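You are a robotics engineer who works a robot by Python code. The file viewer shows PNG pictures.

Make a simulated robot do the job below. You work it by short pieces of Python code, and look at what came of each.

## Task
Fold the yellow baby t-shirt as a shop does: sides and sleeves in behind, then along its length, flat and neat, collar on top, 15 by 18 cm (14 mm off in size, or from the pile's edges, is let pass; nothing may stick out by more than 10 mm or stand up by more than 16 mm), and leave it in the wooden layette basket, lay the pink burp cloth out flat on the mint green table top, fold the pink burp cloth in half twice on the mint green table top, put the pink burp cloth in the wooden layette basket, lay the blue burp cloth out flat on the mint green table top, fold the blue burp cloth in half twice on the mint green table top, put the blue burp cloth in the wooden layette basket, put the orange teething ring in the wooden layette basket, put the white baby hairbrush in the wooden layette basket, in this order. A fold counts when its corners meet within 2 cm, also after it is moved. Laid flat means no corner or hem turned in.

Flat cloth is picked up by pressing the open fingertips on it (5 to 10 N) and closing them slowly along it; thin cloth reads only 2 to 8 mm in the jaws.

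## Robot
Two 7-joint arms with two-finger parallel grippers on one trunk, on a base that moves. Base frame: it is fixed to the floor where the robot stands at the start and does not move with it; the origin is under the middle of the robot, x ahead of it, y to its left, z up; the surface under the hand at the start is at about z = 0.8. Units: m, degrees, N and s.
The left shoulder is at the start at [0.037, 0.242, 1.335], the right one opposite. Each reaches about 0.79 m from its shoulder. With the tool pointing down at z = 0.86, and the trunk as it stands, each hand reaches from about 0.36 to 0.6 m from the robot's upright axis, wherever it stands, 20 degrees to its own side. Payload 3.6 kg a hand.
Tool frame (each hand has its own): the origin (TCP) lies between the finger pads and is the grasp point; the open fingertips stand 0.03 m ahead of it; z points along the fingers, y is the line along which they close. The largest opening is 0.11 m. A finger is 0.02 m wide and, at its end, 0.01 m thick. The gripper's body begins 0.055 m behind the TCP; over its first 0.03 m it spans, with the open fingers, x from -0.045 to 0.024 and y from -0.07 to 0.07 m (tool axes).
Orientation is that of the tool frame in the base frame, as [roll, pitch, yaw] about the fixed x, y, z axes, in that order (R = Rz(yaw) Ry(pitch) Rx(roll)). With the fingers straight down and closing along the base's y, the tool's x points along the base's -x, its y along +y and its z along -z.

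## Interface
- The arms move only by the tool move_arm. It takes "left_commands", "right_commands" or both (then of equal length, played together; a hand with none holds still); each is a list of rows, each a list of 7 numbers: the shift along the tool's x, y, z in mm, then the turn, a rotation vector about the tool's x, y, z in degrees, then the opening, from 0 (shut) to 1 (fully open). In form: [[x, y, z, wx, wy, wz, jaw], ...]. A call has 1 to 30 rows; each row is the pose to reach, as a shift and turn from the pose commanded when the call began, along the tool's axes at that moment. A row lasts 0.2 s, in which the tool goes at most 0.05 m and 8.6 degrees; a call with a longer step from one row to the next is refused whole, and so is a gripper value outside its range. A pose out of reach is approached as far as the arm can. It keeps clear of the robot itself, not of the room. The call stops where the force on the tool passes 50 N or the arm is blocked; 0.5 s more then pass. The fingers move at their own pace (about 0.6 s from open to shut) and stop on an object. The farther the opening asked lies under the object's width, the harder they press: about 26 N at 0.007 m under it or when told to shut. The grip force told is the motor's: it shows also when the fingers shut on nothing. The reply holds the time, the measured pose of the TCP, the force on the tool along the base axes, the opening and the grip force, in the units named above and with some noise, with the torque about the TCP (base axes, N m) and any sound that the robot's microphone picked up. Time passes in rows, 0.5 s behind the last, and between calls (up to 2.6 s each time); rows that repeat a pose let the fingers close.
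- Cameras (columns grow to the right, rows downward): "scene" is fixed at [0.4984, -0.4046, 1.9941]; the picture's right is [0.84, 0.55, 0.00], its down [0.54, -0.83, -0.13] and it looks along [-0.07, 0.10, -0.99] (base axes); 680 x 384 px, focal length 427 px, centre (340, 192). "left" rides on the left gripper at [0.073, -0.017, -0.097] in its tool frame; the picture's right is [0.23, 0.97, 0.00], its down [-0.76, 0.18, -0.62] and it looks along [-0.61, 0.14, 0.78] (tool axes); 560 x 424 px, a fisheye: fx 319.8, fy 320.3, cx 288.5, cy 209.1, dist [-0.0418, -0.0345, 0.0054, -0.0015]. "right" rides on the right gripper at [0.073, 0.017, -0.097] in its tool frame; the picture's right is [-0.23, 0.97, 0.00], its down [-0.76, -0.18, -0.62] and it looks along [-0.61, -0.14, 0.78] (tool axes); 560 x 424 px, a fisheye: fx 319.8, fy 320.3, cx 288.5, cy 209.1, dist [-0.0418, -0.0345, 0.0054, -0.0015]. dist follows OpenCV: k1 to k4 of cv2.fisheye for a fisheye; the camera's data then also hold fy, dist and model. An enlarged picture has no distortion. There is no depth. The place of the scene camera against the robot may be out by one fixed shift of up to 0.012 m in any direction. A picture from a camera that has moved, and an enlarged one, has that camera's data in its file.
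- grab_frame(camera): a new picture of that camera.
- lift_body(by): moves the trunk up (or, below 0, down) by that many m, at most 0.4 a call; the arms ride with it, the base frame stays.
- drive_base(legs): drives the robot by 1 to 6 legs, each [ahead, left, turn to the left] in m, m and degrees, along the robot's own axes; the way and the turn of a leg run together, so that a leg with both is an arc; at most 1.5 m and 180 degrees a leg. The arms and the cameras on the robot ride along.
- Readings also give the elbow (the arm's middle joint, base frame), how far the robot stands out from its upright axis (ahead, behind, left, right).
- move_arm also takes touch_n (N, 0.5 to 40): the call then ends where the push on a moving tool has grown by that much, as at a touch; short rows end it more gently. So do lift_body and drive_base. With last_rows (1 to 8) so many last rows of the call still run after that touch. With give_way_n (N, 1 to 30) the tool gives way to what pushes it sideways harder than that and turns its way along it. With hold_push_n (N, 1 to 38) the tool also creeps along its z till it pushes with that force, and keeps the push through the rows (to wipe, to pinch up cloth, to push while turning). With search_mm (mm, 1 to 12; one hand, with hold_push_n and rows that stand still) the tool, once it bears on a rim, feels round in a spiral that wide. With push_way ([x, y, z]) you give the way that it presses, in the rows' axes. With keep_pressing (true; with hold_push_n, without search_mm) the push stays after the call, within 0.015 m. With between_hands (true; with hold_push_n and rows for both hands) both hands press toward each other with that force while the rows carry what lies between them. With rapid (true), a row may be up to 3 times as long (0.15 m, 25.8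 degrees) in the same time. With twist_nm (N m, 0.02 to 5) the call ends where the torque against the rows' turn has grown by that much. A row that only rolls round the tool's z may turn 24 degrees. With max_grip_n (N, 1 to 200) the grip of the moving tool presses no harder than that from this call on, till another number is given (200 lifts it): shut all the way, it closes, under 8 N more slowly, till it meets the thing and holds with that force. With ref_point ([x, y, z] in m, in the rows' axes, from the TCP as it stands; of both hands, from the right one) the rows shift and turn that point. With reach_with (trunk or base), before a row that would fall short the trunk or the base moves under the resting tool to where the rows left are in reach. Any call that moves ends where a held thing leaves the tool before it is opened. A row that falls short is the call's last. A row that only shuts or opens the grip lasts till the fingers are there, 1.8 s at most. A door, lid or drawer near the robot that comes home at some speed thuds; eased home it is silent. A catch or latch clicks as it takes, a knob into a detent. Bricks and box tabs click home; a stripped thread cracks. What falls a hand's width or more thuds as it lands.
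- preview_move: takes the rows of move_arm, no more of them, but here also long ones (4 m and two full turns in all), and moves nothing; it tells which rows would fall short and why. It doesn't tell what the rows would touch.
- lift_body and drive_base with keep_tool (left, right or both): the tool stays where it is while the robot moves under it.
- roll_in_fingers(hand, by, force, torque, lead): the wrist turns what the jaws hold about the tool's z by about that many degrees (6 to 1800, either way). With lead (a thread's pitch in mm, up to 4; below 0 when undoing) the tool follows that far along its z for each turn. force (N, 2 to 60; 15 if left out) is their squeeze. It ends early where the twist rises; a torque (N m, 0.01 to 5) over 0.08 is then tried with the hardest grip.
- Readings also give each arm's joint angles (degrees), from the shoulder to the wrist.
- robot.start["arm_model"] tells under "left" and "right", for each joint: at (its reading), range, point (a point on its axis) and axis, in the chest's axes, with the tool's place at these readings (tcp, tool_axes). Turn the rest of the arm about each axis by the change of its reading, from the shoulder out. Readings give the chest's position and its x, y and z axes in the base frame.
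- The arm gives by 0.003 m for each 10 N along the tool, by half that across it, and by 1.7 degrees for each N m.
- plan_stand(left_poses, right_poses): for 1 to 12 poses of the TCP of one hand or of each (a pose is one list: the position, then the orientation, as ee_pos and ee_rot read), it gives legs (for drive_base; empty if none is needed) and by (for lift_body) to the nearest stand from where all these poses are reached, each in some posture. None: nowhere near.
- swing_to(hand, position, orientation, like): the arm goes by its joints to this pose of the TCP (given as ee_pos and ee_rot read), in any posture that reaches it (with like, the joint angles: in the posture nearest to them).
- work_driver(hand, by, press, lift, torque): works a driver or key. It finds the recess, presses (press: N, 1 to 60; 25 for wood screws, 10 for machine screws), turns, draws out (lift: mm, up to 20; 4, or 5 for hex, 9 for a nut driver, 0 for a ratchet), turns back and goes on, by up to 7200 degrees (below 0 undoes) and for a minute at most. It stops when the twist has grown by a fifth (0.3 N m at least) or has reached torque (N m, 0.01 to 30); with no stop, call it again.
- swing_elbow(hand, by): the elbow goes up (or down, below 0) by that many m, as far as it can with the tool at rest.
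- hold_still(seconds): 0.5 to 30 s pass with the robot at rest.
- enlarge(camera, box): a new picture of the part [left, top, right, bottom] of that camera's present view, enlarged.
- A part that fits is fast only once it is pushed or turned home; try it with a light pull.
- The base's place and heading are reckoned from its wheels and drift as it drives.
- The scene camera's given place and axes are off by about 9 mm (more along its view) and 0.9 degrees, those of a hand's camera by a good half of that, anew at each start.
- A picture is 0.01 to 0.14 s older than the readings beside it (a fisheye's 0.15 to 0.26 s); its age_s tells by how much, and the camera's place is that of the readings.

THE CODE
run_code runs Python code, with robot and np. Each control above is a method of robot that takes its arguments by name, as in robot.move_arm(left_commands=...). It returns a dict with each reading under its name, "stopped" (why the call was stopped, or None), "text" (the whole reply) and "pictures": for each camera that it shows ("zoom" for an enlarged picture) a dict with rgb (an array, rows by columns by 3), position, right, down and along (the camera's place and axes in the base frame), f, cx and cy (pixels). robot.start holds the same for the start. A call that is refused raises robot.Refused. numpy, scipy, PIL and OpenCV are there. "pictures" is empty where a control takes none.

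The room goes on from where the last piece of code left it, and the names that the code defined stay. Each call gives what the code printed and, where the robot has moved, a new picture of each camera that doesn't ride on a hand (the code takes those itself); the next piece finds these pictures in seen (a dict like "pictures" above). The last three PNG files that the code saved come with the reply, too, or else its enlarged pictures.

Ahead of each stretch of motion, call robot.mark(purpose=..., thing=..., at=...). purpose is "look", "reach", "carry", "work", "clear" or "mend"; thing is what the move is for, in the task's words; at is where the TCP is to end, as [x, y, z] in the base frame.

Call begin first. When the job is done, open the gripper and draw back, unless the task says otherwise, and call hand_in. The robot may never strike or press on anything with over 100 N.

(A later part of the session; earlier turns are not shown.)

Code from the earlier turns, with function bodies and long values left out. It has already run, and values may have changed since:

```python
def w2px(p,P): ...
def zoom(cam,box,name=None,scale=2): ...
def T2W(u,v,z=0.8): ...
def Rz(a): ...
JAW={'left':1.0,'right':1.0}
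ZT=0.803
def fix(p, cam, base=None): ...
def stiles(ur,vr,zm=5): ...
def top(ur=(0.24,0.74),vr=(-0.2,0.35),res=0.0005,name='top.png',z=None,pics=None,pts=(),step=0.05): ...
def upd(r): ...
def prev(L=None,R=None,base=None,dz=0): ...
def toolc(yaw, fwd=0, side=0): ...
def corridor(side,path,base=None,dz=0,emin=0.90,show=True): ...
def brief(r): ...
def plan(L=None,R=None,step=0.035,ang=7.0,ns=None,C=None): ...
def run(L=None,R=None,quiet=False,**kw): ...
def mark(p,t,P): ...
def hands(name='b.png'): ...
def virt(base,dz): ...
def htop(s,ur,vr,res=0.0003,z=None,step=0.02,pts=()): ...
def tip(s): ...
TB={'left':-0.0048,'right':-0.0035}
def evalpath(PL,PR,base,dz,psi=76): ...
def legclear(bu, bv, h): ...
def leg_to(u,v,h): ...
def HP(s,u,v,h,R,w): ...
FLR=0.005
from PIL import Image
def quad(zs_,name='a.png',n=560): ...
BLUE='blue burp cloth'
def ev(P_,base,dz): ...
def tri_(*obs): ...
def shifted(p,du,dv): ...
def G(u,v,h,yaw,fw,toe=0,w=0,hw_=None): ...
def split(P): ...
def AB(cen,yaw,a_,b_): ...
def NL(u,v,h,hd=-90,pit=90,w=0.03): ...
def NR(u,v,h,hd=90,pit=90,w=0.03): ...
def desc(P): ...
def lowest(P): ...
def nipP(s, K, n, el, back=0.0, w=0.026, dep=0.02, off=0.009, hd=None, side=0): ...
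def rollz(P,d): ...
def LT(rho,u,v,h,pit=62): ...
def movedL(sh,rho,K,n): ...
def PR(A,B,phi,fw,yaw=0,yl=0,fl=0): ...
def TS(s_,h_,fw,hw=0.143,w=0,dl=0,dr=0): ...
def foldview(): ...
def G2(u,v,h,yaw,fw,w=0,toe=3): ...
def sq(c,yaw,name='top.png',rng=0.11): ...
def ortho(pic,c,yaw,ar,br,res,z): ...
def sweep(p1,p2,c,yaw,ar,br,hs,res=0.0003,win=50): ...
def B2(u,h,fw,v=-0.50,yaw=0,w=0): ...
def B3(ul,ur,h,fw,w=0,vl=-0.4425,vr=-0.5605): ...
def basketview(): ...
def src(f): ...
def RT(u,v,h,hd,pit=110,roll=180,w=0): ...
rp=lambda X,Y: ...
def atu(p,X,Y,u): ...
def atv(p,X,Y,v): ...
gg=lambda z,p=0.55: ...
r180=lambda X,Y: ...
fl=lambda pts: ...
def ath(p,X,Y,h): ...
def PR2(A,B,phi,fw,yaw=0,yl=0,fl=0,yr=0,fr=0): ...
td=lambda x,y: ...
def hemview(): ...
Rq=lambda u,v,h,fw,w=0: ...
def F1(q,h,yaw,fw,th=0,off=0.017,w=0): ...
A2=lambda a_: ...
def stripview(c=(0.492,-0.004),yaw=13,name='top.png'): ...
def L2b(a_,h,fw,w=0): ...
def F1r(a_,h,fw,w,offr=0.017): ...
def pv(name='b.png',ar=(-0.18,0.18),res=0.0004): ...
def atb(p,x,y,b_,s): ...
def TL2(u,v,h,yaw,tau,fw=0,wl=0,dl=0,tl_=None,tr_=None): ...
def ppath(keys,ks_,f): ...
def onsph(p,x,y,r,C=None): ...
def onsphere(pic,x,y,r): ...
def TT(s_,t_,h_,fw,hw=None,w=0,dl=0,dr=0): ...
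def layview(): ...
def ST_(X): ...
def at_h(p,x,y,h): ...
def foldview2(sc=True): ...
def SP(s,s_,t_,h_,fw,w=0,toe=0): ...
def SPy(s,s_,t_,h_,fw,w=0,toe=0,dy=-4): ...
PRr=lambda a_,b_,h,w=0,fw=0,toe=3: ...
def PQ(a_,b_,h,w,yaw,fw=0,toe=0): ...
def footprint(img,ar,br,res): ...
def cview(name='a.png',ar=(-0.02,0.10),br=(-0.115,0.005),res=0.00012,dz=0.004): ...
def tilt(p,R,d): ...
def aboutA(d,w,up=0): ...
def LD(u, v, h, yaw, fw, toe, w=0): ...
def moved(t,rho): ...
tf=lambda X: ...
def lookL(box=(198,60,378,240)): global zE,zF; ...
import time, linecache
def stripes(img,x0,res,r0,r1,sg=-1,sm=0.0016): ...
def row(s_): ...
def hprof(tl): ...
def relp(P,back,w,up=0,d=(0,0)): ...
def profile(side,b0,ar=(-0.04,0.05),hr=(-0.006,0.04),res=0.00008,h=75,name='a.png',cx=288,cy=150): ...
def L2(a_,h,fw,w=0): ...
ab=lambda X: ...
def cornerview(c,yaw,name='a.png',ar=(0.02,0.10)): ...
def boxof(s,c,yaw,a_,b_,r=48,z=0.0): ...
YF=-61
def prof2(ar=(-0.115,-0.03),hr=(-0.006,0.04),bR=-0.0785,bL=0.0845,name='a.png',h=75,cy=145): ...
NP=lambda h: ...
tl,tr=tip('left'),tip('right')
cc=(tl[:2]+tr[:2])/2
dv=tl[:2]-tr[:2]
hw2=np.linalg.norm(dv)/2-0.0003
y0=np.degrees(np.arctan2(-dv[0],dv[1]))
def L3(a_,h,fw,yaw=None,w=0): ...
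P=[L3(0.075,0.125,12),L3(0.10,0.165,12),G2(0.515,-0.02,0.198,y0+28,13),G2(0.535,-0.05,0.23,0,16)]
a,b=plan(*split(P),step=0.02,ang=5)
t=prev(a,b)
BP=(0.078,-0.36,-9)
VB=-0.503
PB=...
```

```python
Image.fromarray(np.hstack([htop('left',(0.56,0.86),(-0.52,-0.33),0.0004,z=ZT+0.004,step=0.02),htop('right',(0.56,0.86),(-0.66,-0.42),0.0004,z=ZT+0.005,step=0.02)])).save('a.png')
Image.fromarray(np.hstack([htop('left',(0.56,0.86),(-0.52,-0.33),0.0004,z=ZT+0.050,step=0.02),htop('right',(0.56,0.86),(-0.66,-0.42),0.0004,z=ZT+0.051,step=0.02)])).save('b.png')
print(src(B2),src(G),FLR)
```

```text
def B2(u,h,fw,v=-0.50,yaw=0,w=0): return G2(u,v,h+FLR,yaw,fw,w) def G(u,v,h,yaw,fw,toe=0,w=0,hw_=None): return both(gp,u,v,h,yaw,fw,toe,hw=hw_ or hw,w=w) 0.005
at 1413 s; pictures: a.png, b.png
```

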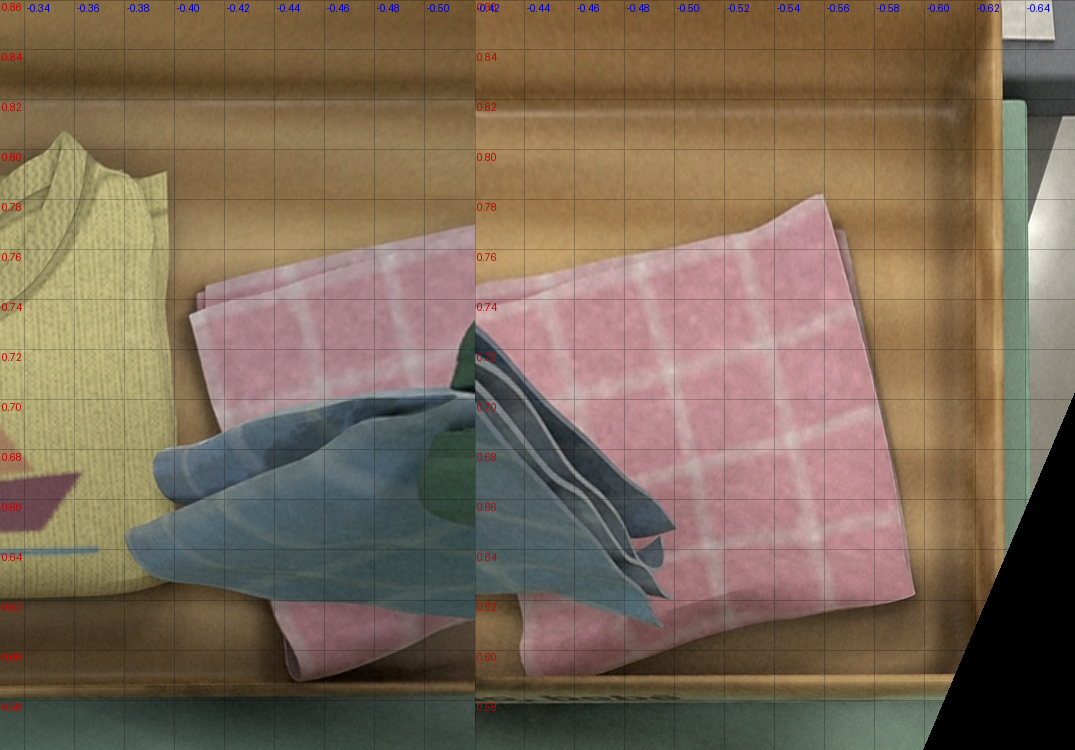

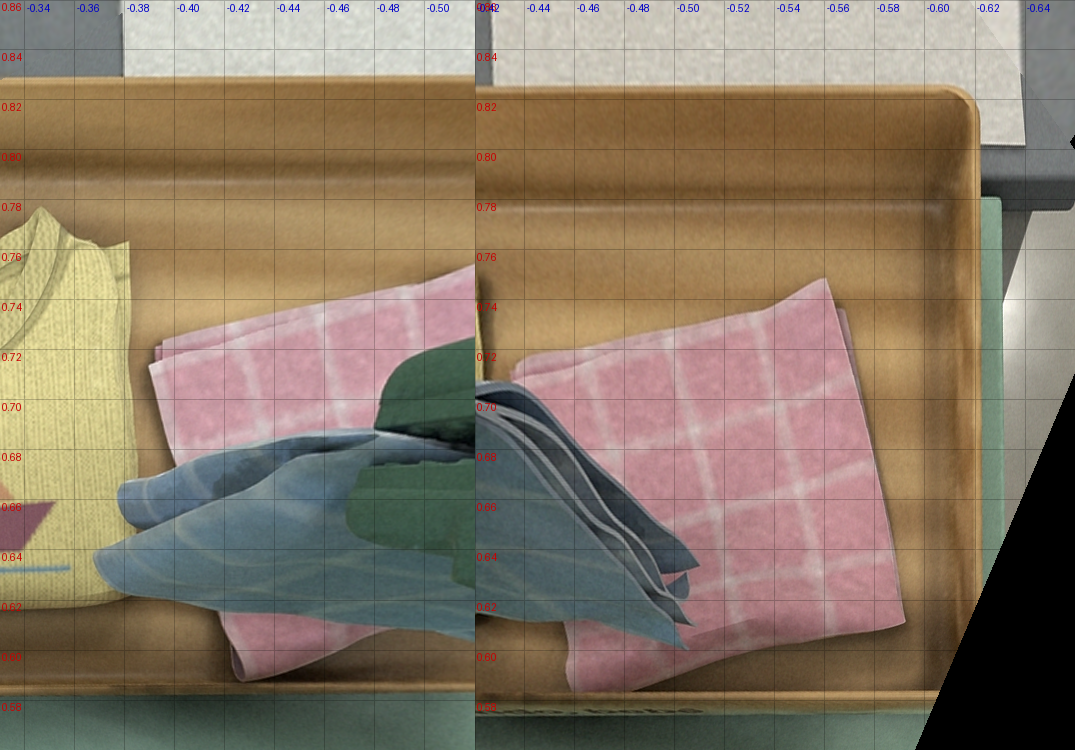

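```python
hw2=0.0638; VB=-0.503
PB=[B2(0.72,0.226,28,-0.48,-4),B2(0.815,0.226,38,VB),B2(0.845,0.21,41,VB),B2(0.844,0.178,41,VB),B2(0.81,0.148,38,VB),B2(0.765,0.12,33,VB),B2(0.735,0.10,29,VB),B2(0.712,0.085,26,VB)]
a,b=plan(*split(PB),ns=[5,4,2,2,3,3,3,3]); t=prev(a,b); print(len(a),t,evalpath(a,b,None,0),[td(x,y) for x,y in zip(a,b)])
def bview():
    Image.fromarray(np.hstack([htop('left',(0.62,0.84),(-0.50,-0.37),0.0003,z=ZT+0.008,step=0.02),htop('right',(0.62,0.84),(-0.63,-0.50),0.0003,z=ZT+0.009,step=0.02)])).save('a.png')
    top((0.58,0.84),(-0.63,-0.36),0.0003,'top.png',step=0.02,z=ZT+0.012,pics=stiles((0.58,0.84),(-0.63,-0.36),6))
if t.startswith('every'):
    mark('carry',BLUE,B2(0.66,0.02,15,VB)[0][0]); r=run(a,b); P_=hands('b.png'); bview()
```

```text
25 every row is in reach (23, np.float64(0.027), 44, np.float64(0.229)) [0.13, 0.129, 0.129, 0.128, 0.128, 0.128, 0.128, 0.128, 0.128, 0.128, 0.128, 0.128, 0.128, 0.128, 0.128, 0.128, 0.128, 0.128, 0.128, 0.128, 0.128, 0.128, 0.128, 0.128, 0.128]
t 1418.6 stopped: None
 left: tip uvh [ 0.7115 -0.439   0.0846] F [0.1, -0.1, 0.0] w 0.0038 g 25.6 q [ 89  10 -83  76  84 -98  15] elbow [ 0.51 -0.16  1.08]
 right: tip uvh [ 0.7122 -0.5664  0.0864] F [-2.5, 0.8, 1.2] w 0.0048 g 25.9 q [  70   18  -51   81   75 -106  -21] elbow [ 0.38 -0.73  1.  ]
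 base [ 0.08 -0.36] -9.1 chest z 1.1456
  ["left joints allow a turn about the tool's z of: [180.0, -160.0]", "right joints allow a turn about the tool's z of: [230.0, -150.0]"]
at 1419 s; pictures: scene, b.png, a.png, top.png
```

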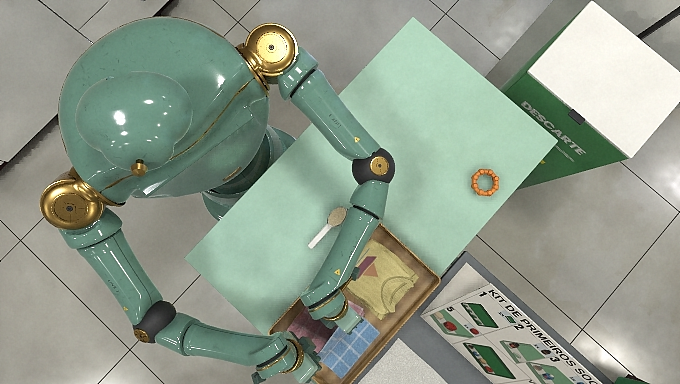

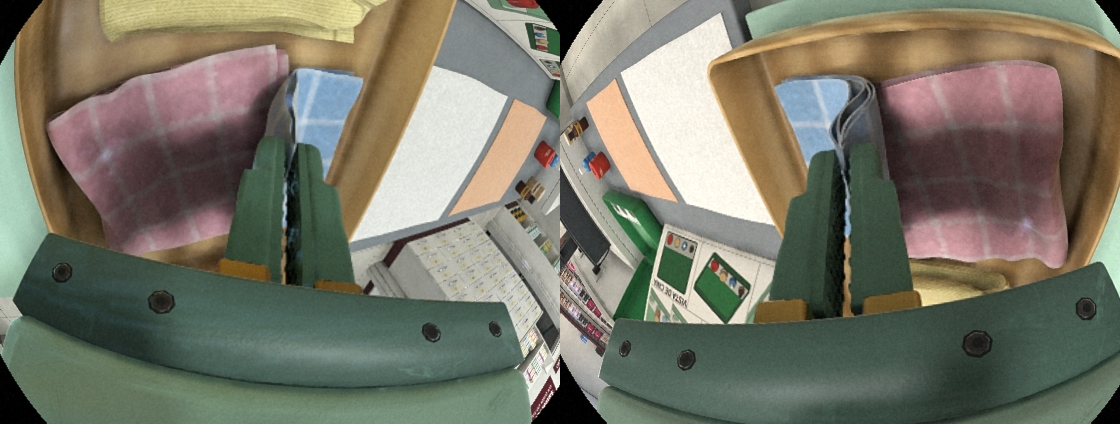

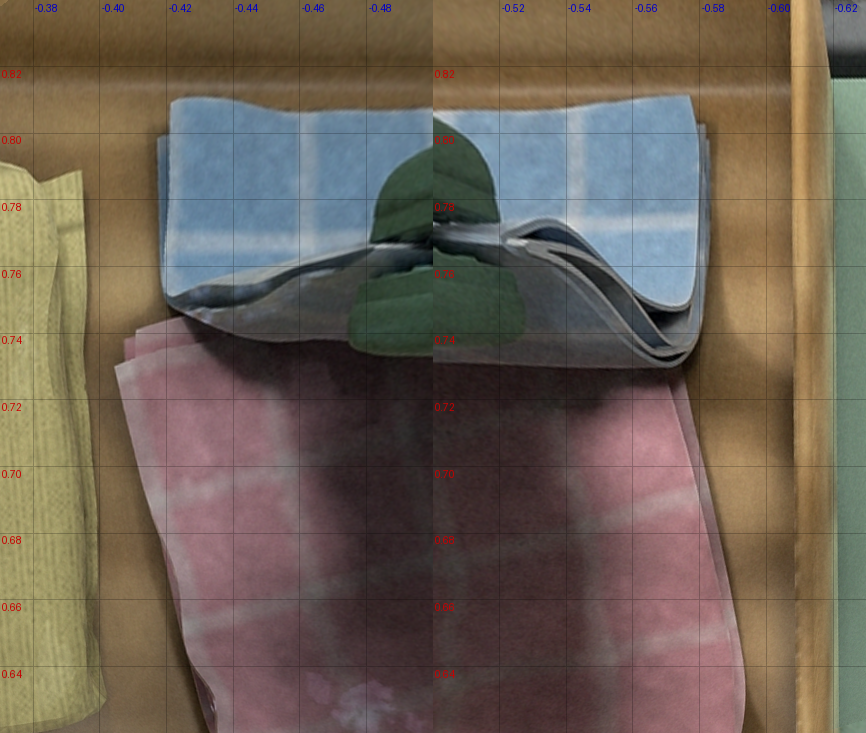

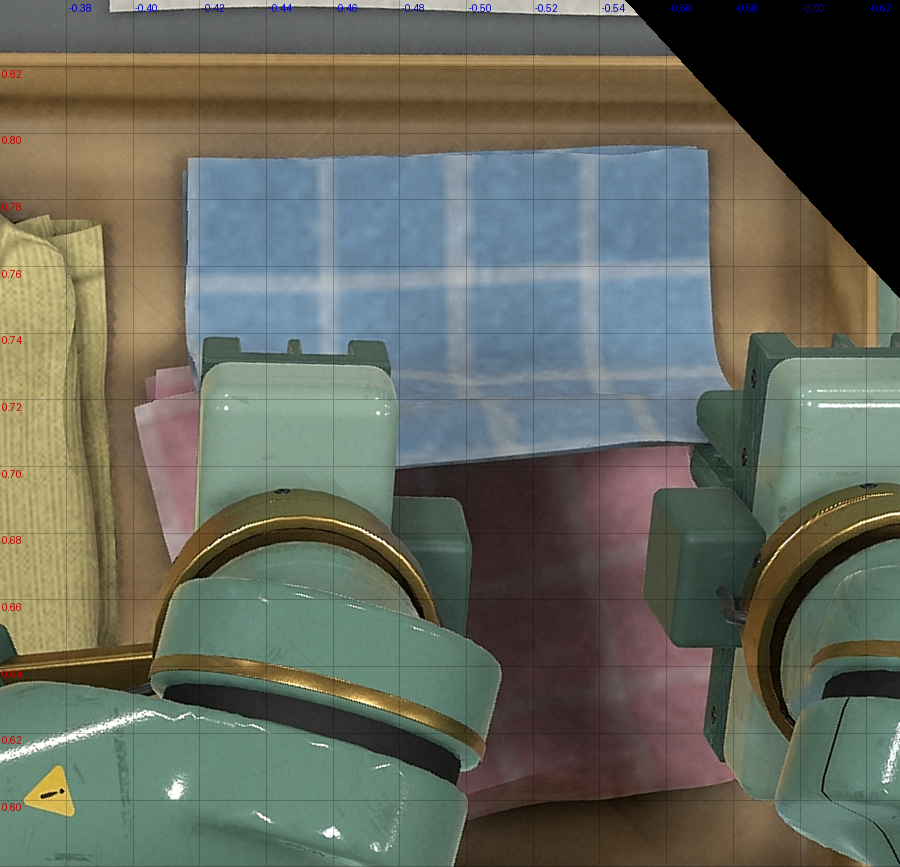

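```python
PB=[B2(0.69,0.064,23,VB),B2(0.672,0.041,19,VB),B2(0.661,0.026,16,VB),B2(0.6575,0.018,15,VB)]
a,b=plan(*split(PB),ns=[2,2,2,1]); t=prev(a,b); print(len(a),t,evalpath(a,b,None,0))
if t.startswith('every'):
    r=run(a,b); P_=hands('b.png'); bview()
```

```text
7 every row is in reach (34, np.float64(0.027), 77, np.float64(0.256))
t 1421.0 stopped: None
 left: tip uvh [ 0.6574 -0.4389  0.0188] F [0.2, -0.3, 0.0] w 0.0038 g 25.7 q [ 83  11 -85  78  89 -98  16] elbow [ 0.5  -0.16  1.05]
 right: tip uvh [ 0.6574 -0.567   0.0193] F [-2.2, 1.3, 1.5] w 0.0047 g 26.0 q [  65   20  -54   83   82 -111  -17] elbow [ 0.36 -0.74  0.98]
 base [ 0.08 -0.36] -9.1 chest z 1.1456
  ["left joints allow a turn about the tool's z of: [180.0, -150.0]", "right joints allow a turn about the tool's z of: [220.0, -150.0]"]
at 1421 s; pictures: scene, b.png, a.png, top.png
```

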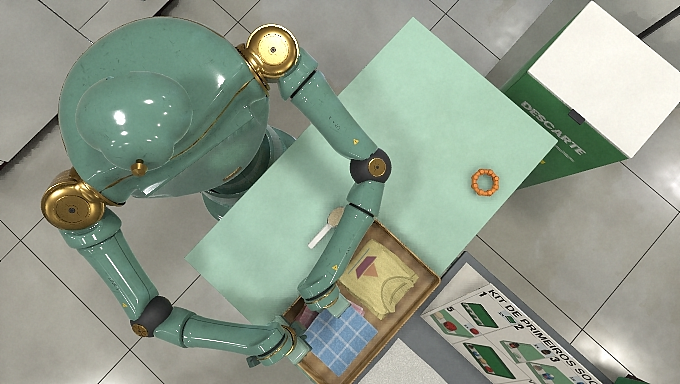

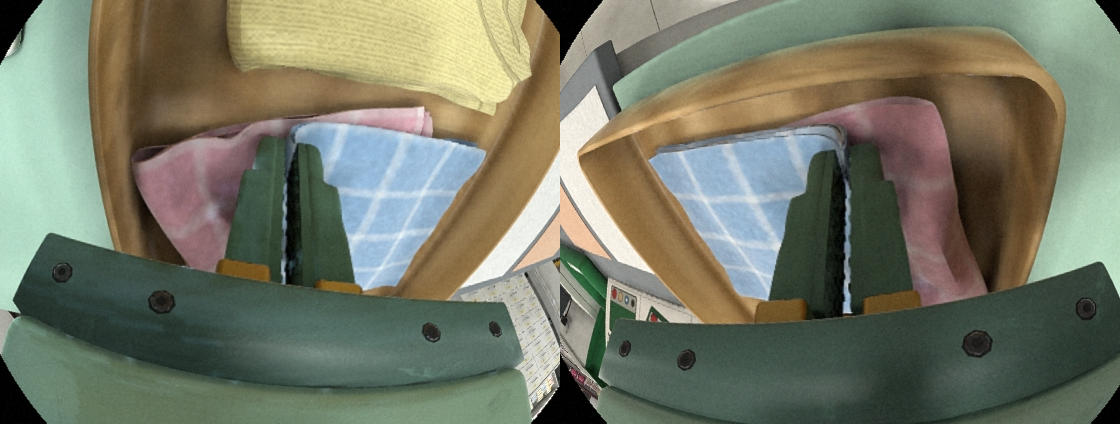

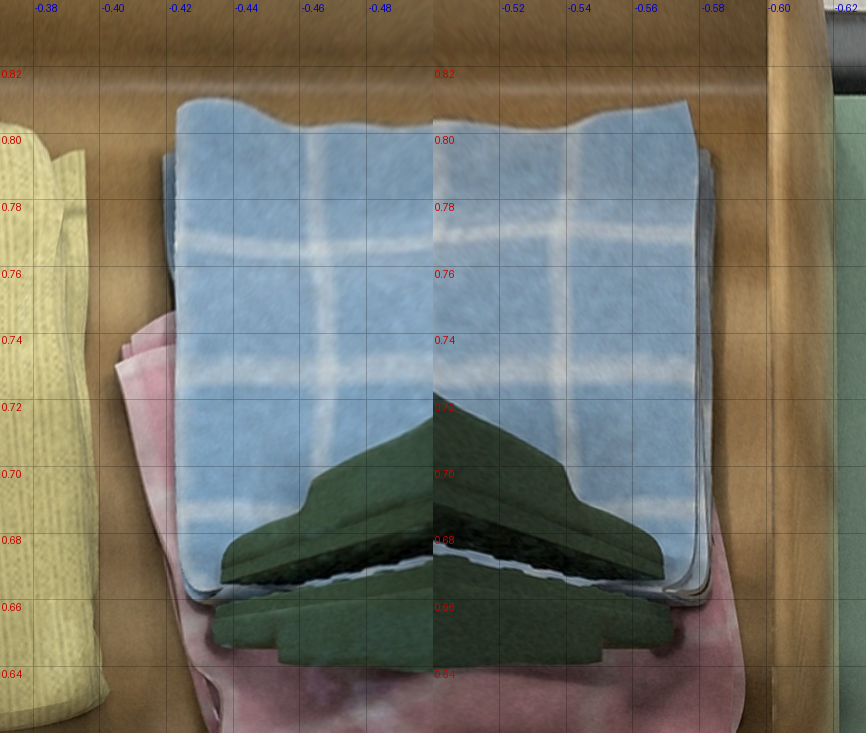

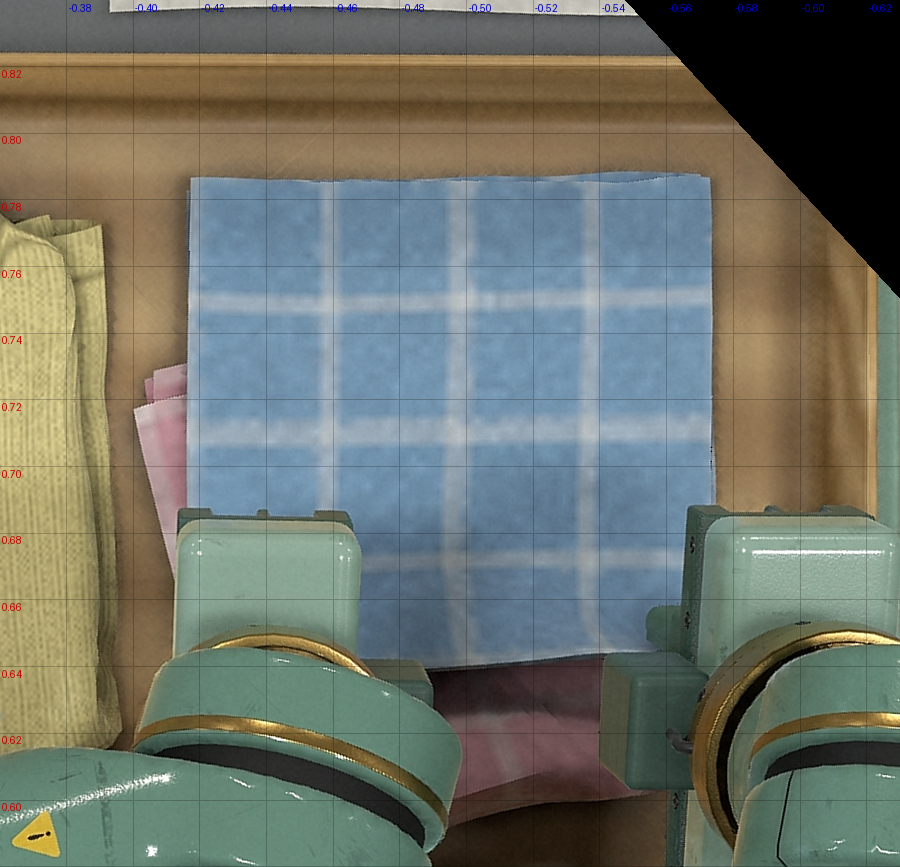

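```python
PB=[B2(0.654,0.019,15,VB,0,0.014),B2(0.650,0.023,15,VB,0,0.022),B2(0.645,0.045,14,VB,0,0.026),B2(0.645,0.08,13,VB,0,0.035)]
a,b=plan(*split(PB),ns=[1,1,2,2]); t=prev(a,b); print(len(a),t,evalpath(a,b,None,0))
if t.startswith('every'):
    mark('clear',BLUE,a[-1][0]); r=run(a,b); P_=hands('b.png'); bview()
```

```text
6 every row is in reach (34, np.float64(0.027), 78, np.float64(0.244))
t 1422.7 stopped: None
 left: tip uvh [ 0.6454 -0.439   0.08  ] F [0.0, 0.4, 0.4] w 0.0348 g 0.1 q [  90   12  -83   82  100 -106   22] elbow [ 0.51 -0.15  1.09]
 right: tip uvh [ 0.6446 -0.567   0.0819] F [-2.2, 0.5, 1.0] w 0.0347 g 0.1 q [  72   22  -54   88   96 -122   -6] elbow [ 0.38 -0.75  1.01]
 base [ 0.08 -0.36] -9.1 chest z 1.1456
  ["left joints allow a turn about the tool's z of: [190.0, -150.0]", "right joints allow a turn about the tool's z of: [180.0, -160.0]"]
at 1423 s; pictures: scene, b.png, a.png, top.png
```

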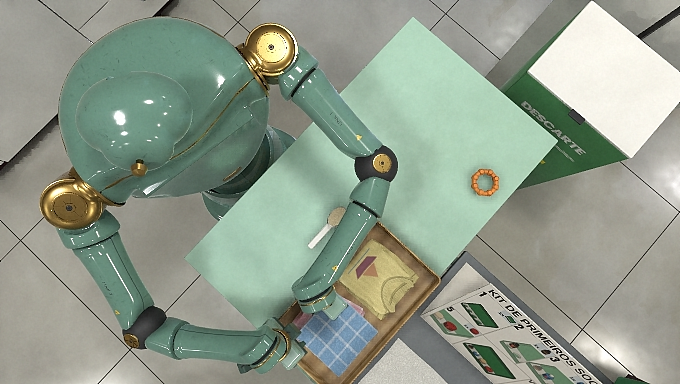

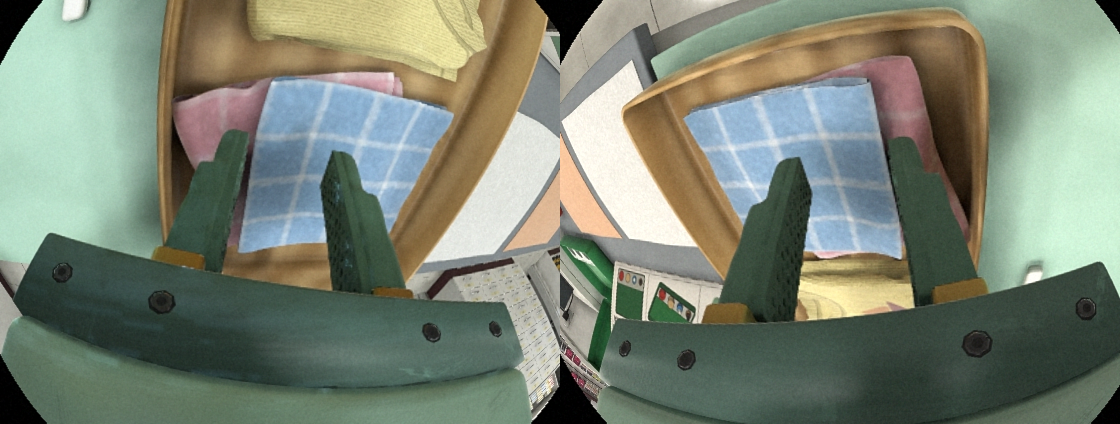

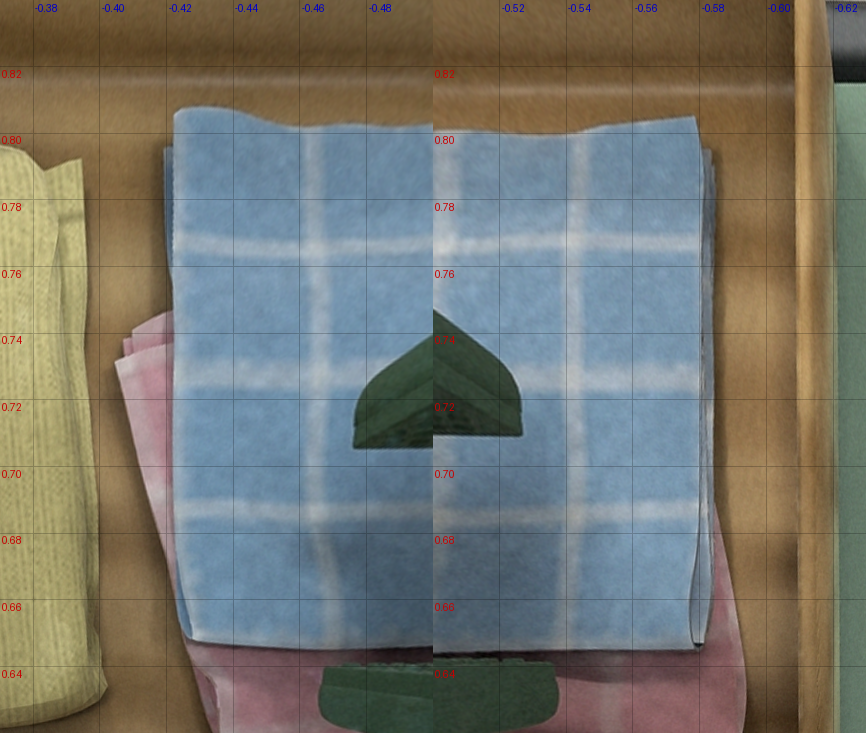

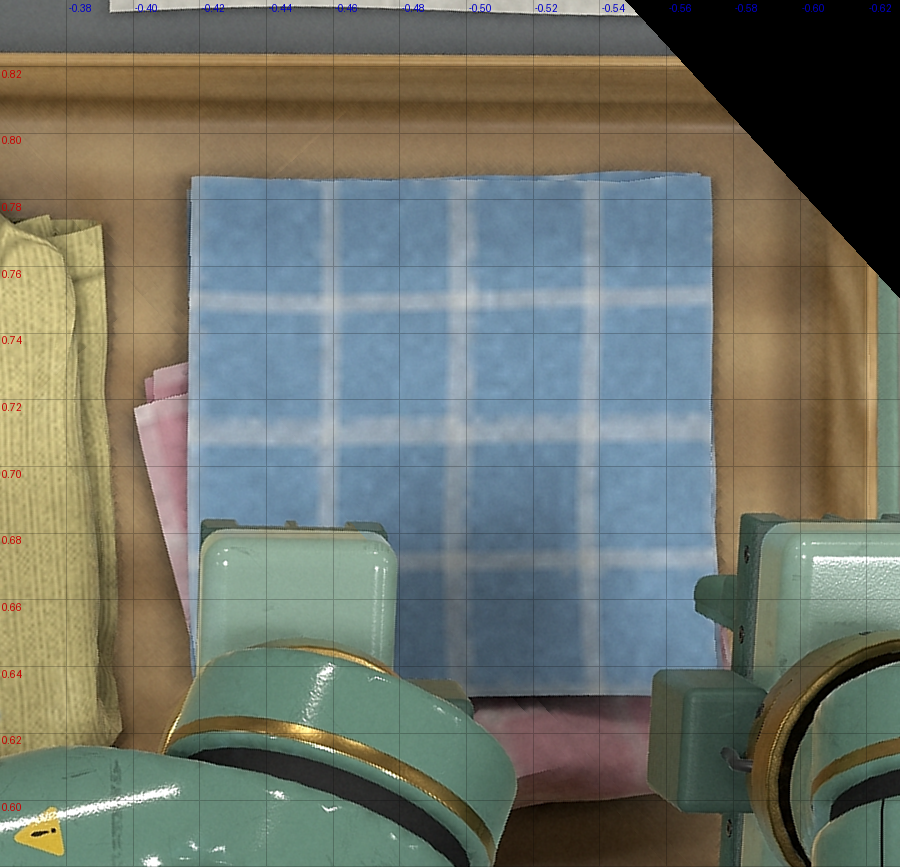

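```python
def boxat(s,u,v,h,r):
    x,y=w2px(P_[s],T2W(u,v,ZT+h)); x=int(np.clip(x,r,560-r)); y=int(np.clip(y,r,424-r)); return [x-r,y-r,x+r,y+r]
zR=fix(zoom('right',boxat('right',0.793,-0.578,0.008,22)),'right',P_['right']); Image.fromarray(gg(zR,0.8)).resize((840,840),Image.LANCZOS).save('a.png')
zL=fix(zoom('left',boxat('left',0.732,-0.41,0.006,26)),'left',P_['left']); Image.fromarray(gg(zL,0.8)).resize((840,840),Image.LANCZOS).save('b.png')
bs=robot.grab_frame(camera='scene')['pictures']['scene']
zS=shifted(fix(zoom('scene',[328,364,352,382]),'scene',bs),0.011,-0.004); Image.fromarray(gg(zS,0.9)).resize((1360,768),Image.LANCZOS).save('top.png')
```

```text
at 1423 s; pictures: a.png, b.png, top.png
```

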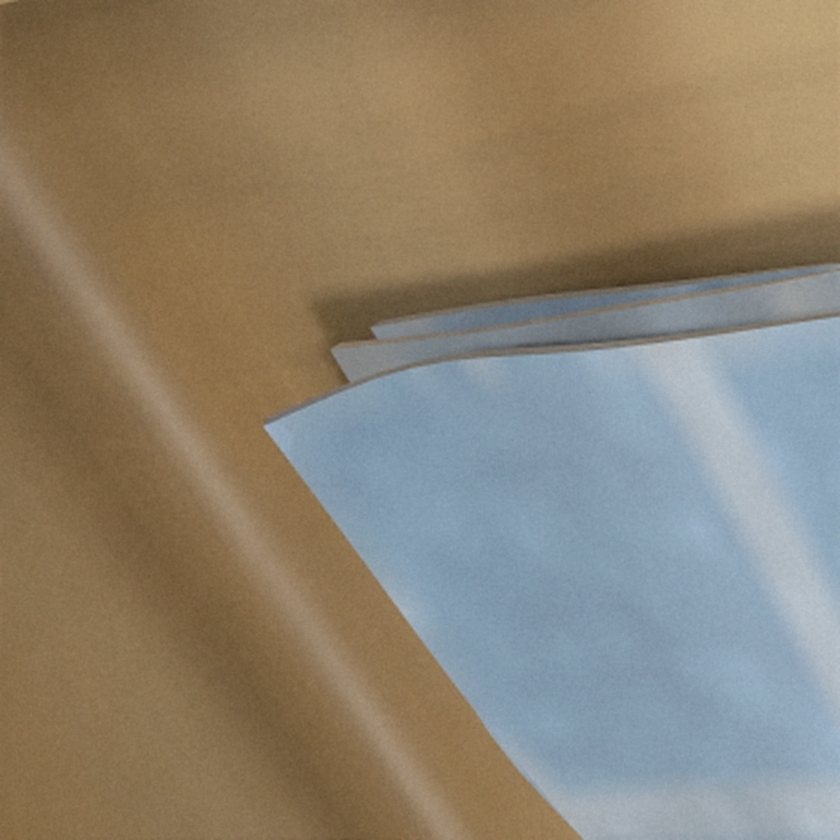

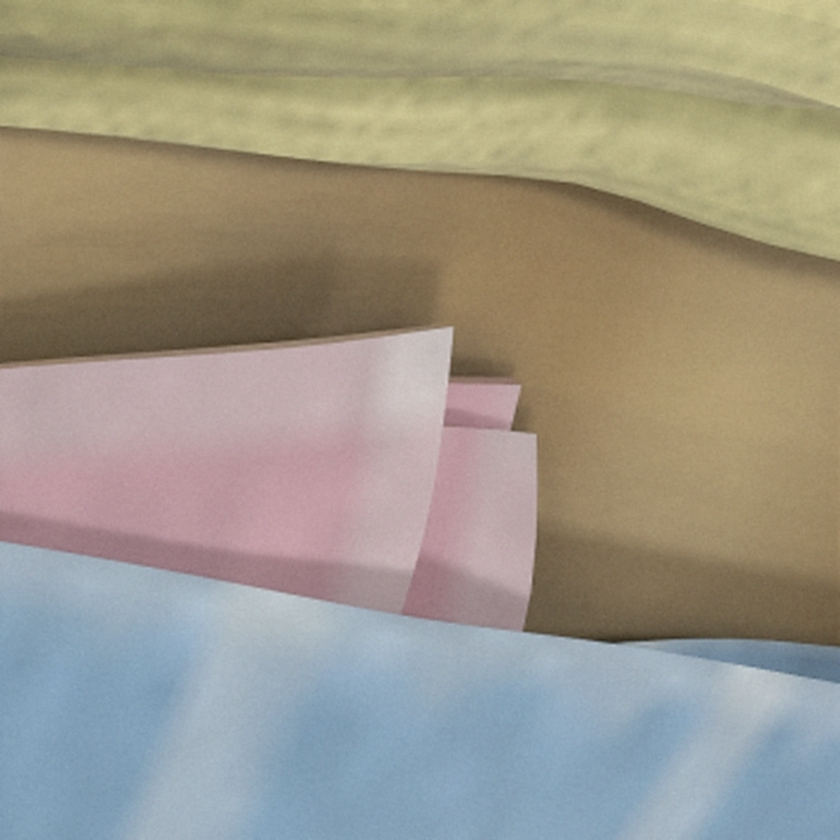

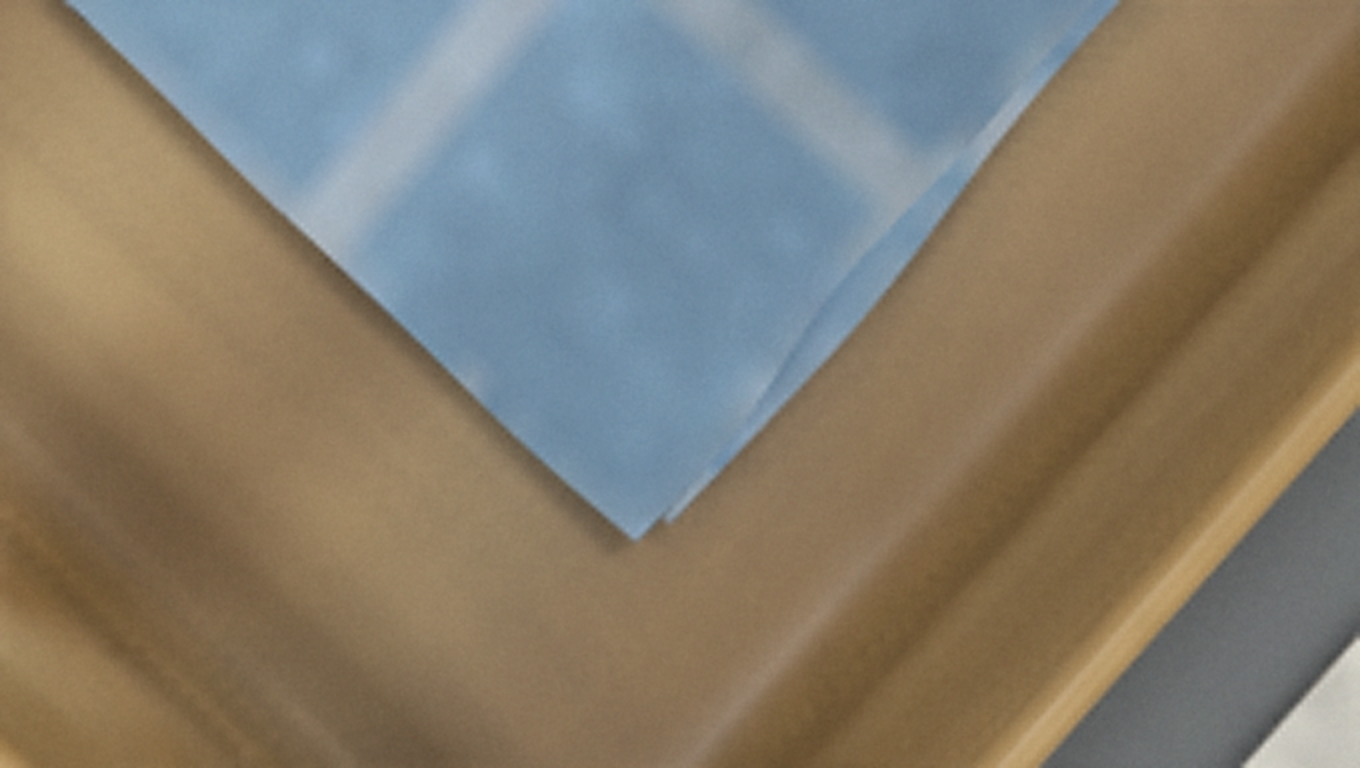

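```python
X,e=tri_((zS,635/2,541/2),(zR,265/1.5,424/1.5)); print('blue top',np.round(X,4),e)
print('blue 2nd',np.round(at_h(zR,333/1.5,347/1.5,0.006),4),'bottom',np.round(at_h(zR,371/1.5,326/1.5,0.003),4))
for n_,p_,h in(('pink top',(453,327),0.011),('pink 2',(536,434),0.005),('pink bottom',(521,382),0.002)): print(n_,np.round(at_h(zL,p_[0]/1.5,p_[1]/1.5,h),4))
top((0.68,0.80),(0.02,0.15),0.00015,'a.png',step=0.02,z=ZT+0.006,pics=stiles((0.68,0.80),(0.02,0.15),6))
top((0.44,0.58),(-0.42,-0.20),0.0002,'b.png',step=0.02,z=ZT+0.006,pics=stiles((0.44,0.58),(-0.42,-0.20),6))
for f in (toolc,HP,NL,NR,lowest,corridor,legclear,desc): print(src(f))
```

```text
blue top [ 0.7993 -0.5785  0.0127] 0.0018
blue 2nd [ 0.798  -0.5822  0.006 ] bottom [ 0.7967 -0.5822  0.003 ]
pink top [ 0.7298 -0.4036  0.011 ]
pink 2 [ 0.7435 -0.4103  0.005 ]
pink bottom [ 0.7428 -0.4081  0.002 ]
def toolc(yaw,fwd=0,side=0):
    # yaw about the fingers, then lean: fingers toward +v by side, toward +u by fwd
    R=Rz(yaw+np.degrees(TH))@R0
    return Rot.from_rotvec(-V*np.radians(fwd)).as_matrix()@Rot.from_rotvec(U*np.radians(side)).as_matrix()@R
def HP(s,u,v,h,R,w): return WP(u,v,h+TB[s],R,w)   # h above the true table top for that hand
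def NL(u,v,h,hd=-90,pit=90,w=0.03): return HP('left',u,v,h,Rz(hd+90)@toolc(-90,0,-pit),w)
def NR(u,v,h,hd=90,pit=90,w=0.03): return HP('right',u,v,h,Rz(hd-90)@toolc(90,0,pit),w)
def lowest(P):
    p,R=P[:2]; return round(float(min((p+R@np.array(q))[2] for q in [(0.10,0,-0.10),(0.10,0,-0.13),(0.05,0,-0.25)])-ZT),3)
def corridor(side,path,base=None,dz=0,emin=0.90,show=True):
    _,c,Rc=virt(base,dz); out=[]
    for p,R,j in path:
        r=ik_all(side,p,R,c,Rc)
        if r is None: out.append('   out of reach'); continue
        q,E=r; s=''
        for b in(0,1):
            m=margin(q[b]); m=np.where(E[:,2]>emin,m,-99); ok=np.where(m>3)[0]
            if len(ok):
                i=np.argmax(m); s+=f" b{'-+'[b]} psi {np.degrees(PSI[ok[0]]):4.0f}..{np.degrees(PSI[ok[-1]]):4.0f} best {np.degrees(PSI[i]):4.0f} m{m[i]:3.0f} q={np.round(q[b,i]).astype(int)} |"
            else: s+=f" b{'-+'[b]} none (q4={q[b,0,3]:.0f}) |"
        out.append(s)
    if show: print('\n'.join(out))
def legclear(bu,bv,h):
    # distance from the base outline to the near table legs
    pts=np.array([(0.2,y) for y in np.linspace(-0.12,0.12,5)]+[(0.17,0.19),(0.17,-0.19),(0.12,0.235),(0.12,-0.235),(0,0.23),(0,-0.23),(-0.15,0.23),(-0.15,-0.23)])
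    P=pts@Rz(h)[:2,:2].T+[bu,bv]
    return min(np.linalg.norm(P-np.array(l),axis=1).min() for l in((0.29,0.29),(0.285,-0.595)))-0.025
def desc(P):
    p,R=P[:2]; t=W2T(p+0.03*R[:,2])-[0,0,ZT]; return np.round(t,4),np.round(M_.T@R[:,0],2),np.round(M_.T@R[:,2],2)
at 1423 s; pictures: a.png, b.png
```

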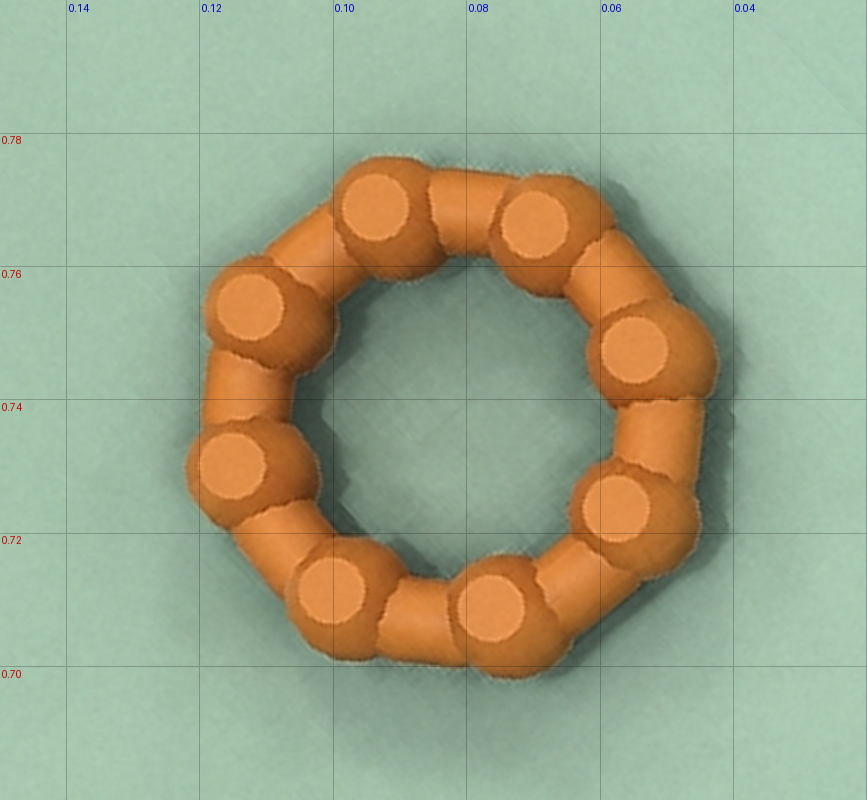

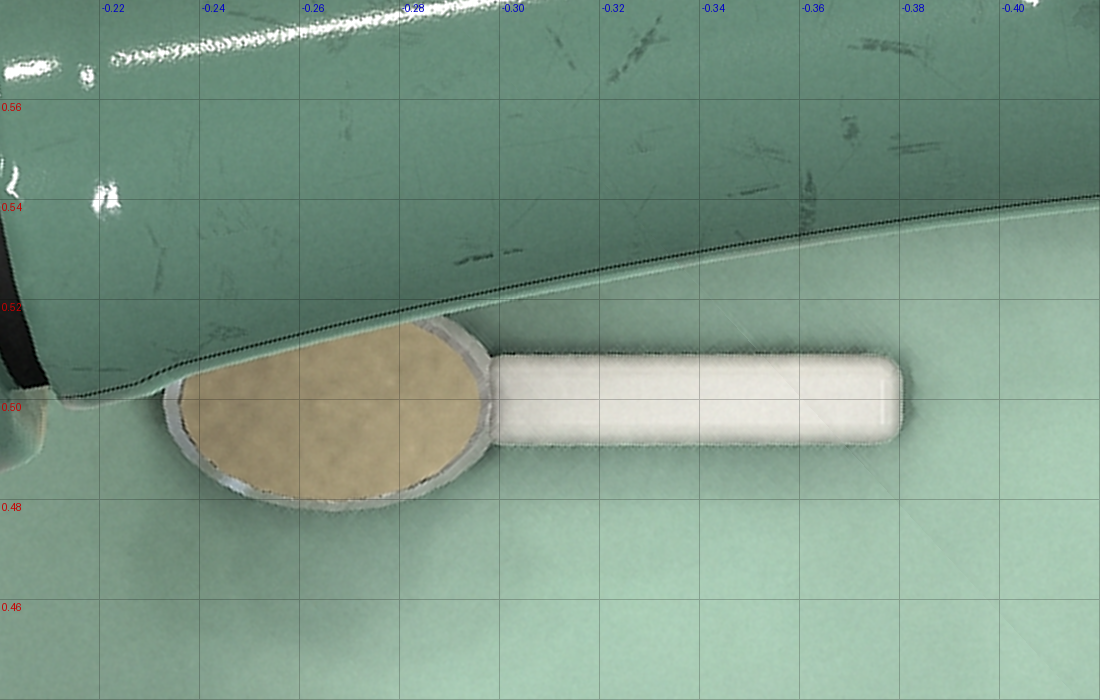

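```python
RING='orange teething ring'; BRUSH='white baby hairbrush'
def RG(u,v,h,hd,fw,w): return HP('left',u,v,h,Rz(hd)@toolc(0,fw,0),w)
def BG(u,v,h,w,fw=0,yaw=0,toe=0): return HP('right',u,v,h,Rz(yaw)@toolc(90,fw,toe),w)
res=[]
for bv in(-0.15,-0.2,-0.24,-0.28,-0.32):
  for bh in(0,-8,-16):
    base=(0.08,bv,bh)
    for fw in(20,28,35):
        e1_=evalpath([RG(0.748,0.079,0.004,-6,fw,0.1),RG(0.74,0.079,0.08,-6,fw,0.1)],None,base,0)
        e2_=evalpath([RG(0.748,-0.475,0.022,-35,fw,0.1),RG(0.748,-0.475,0.1,-35,fw,0.1)],None,base,0)
        e3_=evalpath(None,[BG(0.51,-0.314,0.002,0.04),BG(0.51,-0.314,0.1,0.04)],base,0)
        e4_=evalpath(None,[BG(0.675,-0.508,0.022,0.04,5),BG(0.675,-0.508,0.1,0.04,5)],base,0)
        res.append((min(e1_[2],e2_[2],e3_[2],e4_[2]),min(e1_[0],e2_[0],e3_[0],e4_[0]),base,fw,e1_[::2],e2_[::2],e3_[::2],e4_[::2],round(float(legclear(*base)),3)))
for x in sorted(res,key=lambda x:-x[0])[:14]: print(x)
```

```text
(54, 23, (0.08, -0.32, -8), 35, (54, 82), (23, 54), (24, 87), (39, 65), 0.064)
(49, 20, (0.08, -0.28, -16), 28, (48, 88), (25, 50), (20, 83), (28, 49), 0.102)
(49, 20, (0.08, -0.28, -16), 35, (44, 93), (30, 60), (20, 83), (28, 49), 0.102)
(47, 21, (0.08, -0.24, -16), 35, (40, 96), (21, 47), (27, 89), (32, 50), 0.132)
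(47, 13, (0.08, -0.32, -16), 20, (60, 77), (28, 49), (13, 77), (23, 47), 0.079)
(47, 13, (0.08, -0.32, -16), 28, (53, 84), (34, 62), (13, 77), (23, 47), 0.079)
(47, 13, (0.08, -0.32, -16), 35, (48, 88), (38, 69), (13, 77), (23, 47), 0.079)
(43, 18, (0.08, -0.32, -8), 28, (59, 77), (18, 43), (24, 87), (39, 65), 0.064)
(40, 13, (0.08, -0.28, -8), 35, (49, 87), (13, 40), (31, 93), (44, 66), 0.096)
(32, 14, (0.08, -0.24, -16), 28, (45, 92), (14, 32), (27, 89), (32, 50), 0.132)
(32, 17, (0.08, -0.28, -16), 20, (55, 82), (17, 32), (20, 83), (28, 49), 0.102)
(30, 5, (0.08, -0.32, 0), 35, (61, 74), (5, 30), (35, 97), (51, 78), 0.067)
(21, 5, (0.08, -0.2, -16), 35, (37, 99), (5, 21), (34, 93), (35, 48), 0.165)
(15, 1, (0.08, -0.28, -8), 28, (55, 82), (1, 15), (31, 93), (44, 66), 0.096)
at 1423 s; pictures: none, as the robot has not moved
```

```python
def BG(u,v,h,w,yaw=0,toe=12): return HP('right',u,v,h,Rz(yaw)@toolc(90,0,toe),w)
for hd in(-51,-6):
    for fw in(10,14,18):
        print(hd,fw,evalpath([RG(0.748,0.079,0.004,hd,fw,0.1),RG(0.735,0.079,0.08,hd,fw,0.1)],None,None,0),evalpath([RG(0.70,-0.468,0.022,-35,fw,0.1),RG(0.69,-0.46,0.1,-35,fw,0.1)],None,None,0))
for toe in(8,12,16):
    print(toe,evalpath(None,[BG(0.51,-0.314,0.003,0.04,0,toe),BG(0.51,-0.33,0.1,0.04,0,toe)],None,0),evalpath(None,[BG(0.715,-0.548,0.022,0.04,-90,toe),BG(0.70,-0.548,0.1,0.04,-90,toe)],None,0))
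print(desc(BG(0.715,-0.548,0.022,0.04,-90)),desc(RG(0.70,-0.468,0.022,-35,14,0.1)))
HL=RG(0.738,0.080,0.055,-6,14,0.105); HR=BG(0.51,-0.326,0.055,0.05)
WL=[HP('left',0.648,-0.39,0.125,Rz(5)@toolc(-90,12,-2),0.045),HP('left',0.675,-0.17,0.135,Rz(42)@toolc(-90,8,6),0.075),RG(0.715,0.04,0.10,-14,14,0.10),HL]
WR=[HP('right',0.63,-0.565,0.12,toolc(90,11,4),0.036),BG(0.555,-0.51,0.125,0.04,0,7),BG(0.515,-0.38,0.095,0.048),HR]
a,b=plan(WL,WR,step=0.042,ang=8); t=prev(a,b); print(len(a),t,evalpath(a,b,None,0),min(lowest(x) for x in a),min(lowest(x) for x in b))
```

```text
-51 10 (33, 9, 35, np.float64(0.522)) (23, 9, 50, np.float64(0.306))
-51 14 (35, 9, 37, np.float64(0.522)) (26, 9, 57, np.float64(0.293))
-51 18 (37, 9, 39, np.float64(0.522)) (29, 9, 63, np.float64(0.281))
-6 10 (49, 9, 51, np.float64(0.505)) (23, 9, 50, np.float64(0.306))
-6 14 (55, 9, 57, np.float64(0.495)) (26, 9, 57, np.float64(0.293))
-6 18 (60, 9, 62, np.float64(0.485)) (29, 9, 63, np.float64(0.281))
8 (21, 9, 84, np.float64(0.151)) (31, 9, 49, np.float64(0.336))
12 (23, 9, 87, np.float64(0.15)) (34, 9, 56, np.float64(0.327))
16 (26, 9, 89, np.float64(0.15)) (37, 9, 63, np.float64(0.313))
(array([ 0.715 , -0.548 ,  0.0185]), array([-0.98, -0.  , -0.21]), array([ 0.21,  0.  , -0.98])) (array([ 0.7   , -0.468 ,  0.0172]), array([-0.79,  0.56, -0.24]), array([ 0.2 , -0.14, -0.97]))
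16 every row is in reach (26, np.float64(0.048), 65, np.float64(0.156)) 0.152 0.158
at 1423 s; pictures: scene
```

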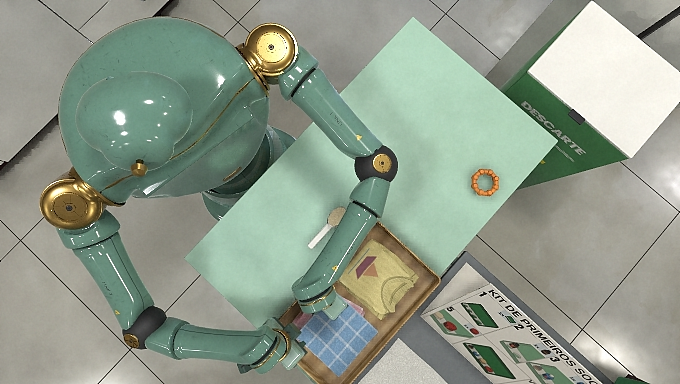

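```python
JAW['left']=JAW['right']=0.035/0.11
mark('reach',RING,HL[0]); r=run(a,b); P_=hands('b.png')
Image.fromarray(np.hstack([htop('left',(0.68,0.82),(0.01,0.15),0.0002,z=ZT+TB['left']+0.009,step=0.02),htop('right',(0.44,0.58),(-0.40,-0.22),0.0002,z=ZT+TB['right']+0.008,step=0.02)])).save('a.png')
```

```text
t 1427.5 stopped: None
 left: tip uvh [0.738  0.0791 0.0494] F [0.0, 0.2, 0.2] w 0.1058 g 0.1 q [ 85  64 -80  65 108 -83  27] elbow [0.4 0.1 1.1]
 right: tip uvh [ 0.5118 -0.3263  0.0523] F [-1.9, -0.1, 1.2] w 0.0497 g 0.0 q [  70    0  -69   92  103 -120   24] elbow [ 0.4  -0.63  0.99]
 base [ 0.08 -0.36] -9.1 chest z 1.1452
  ["left joints allow a turn about the tool's z of: [200.0, -140.0]", "right joints allow a turn about the tool's z of: [150.0, -200.0]"]
at 1428 s; pictures: scene, b.png, a.png
```

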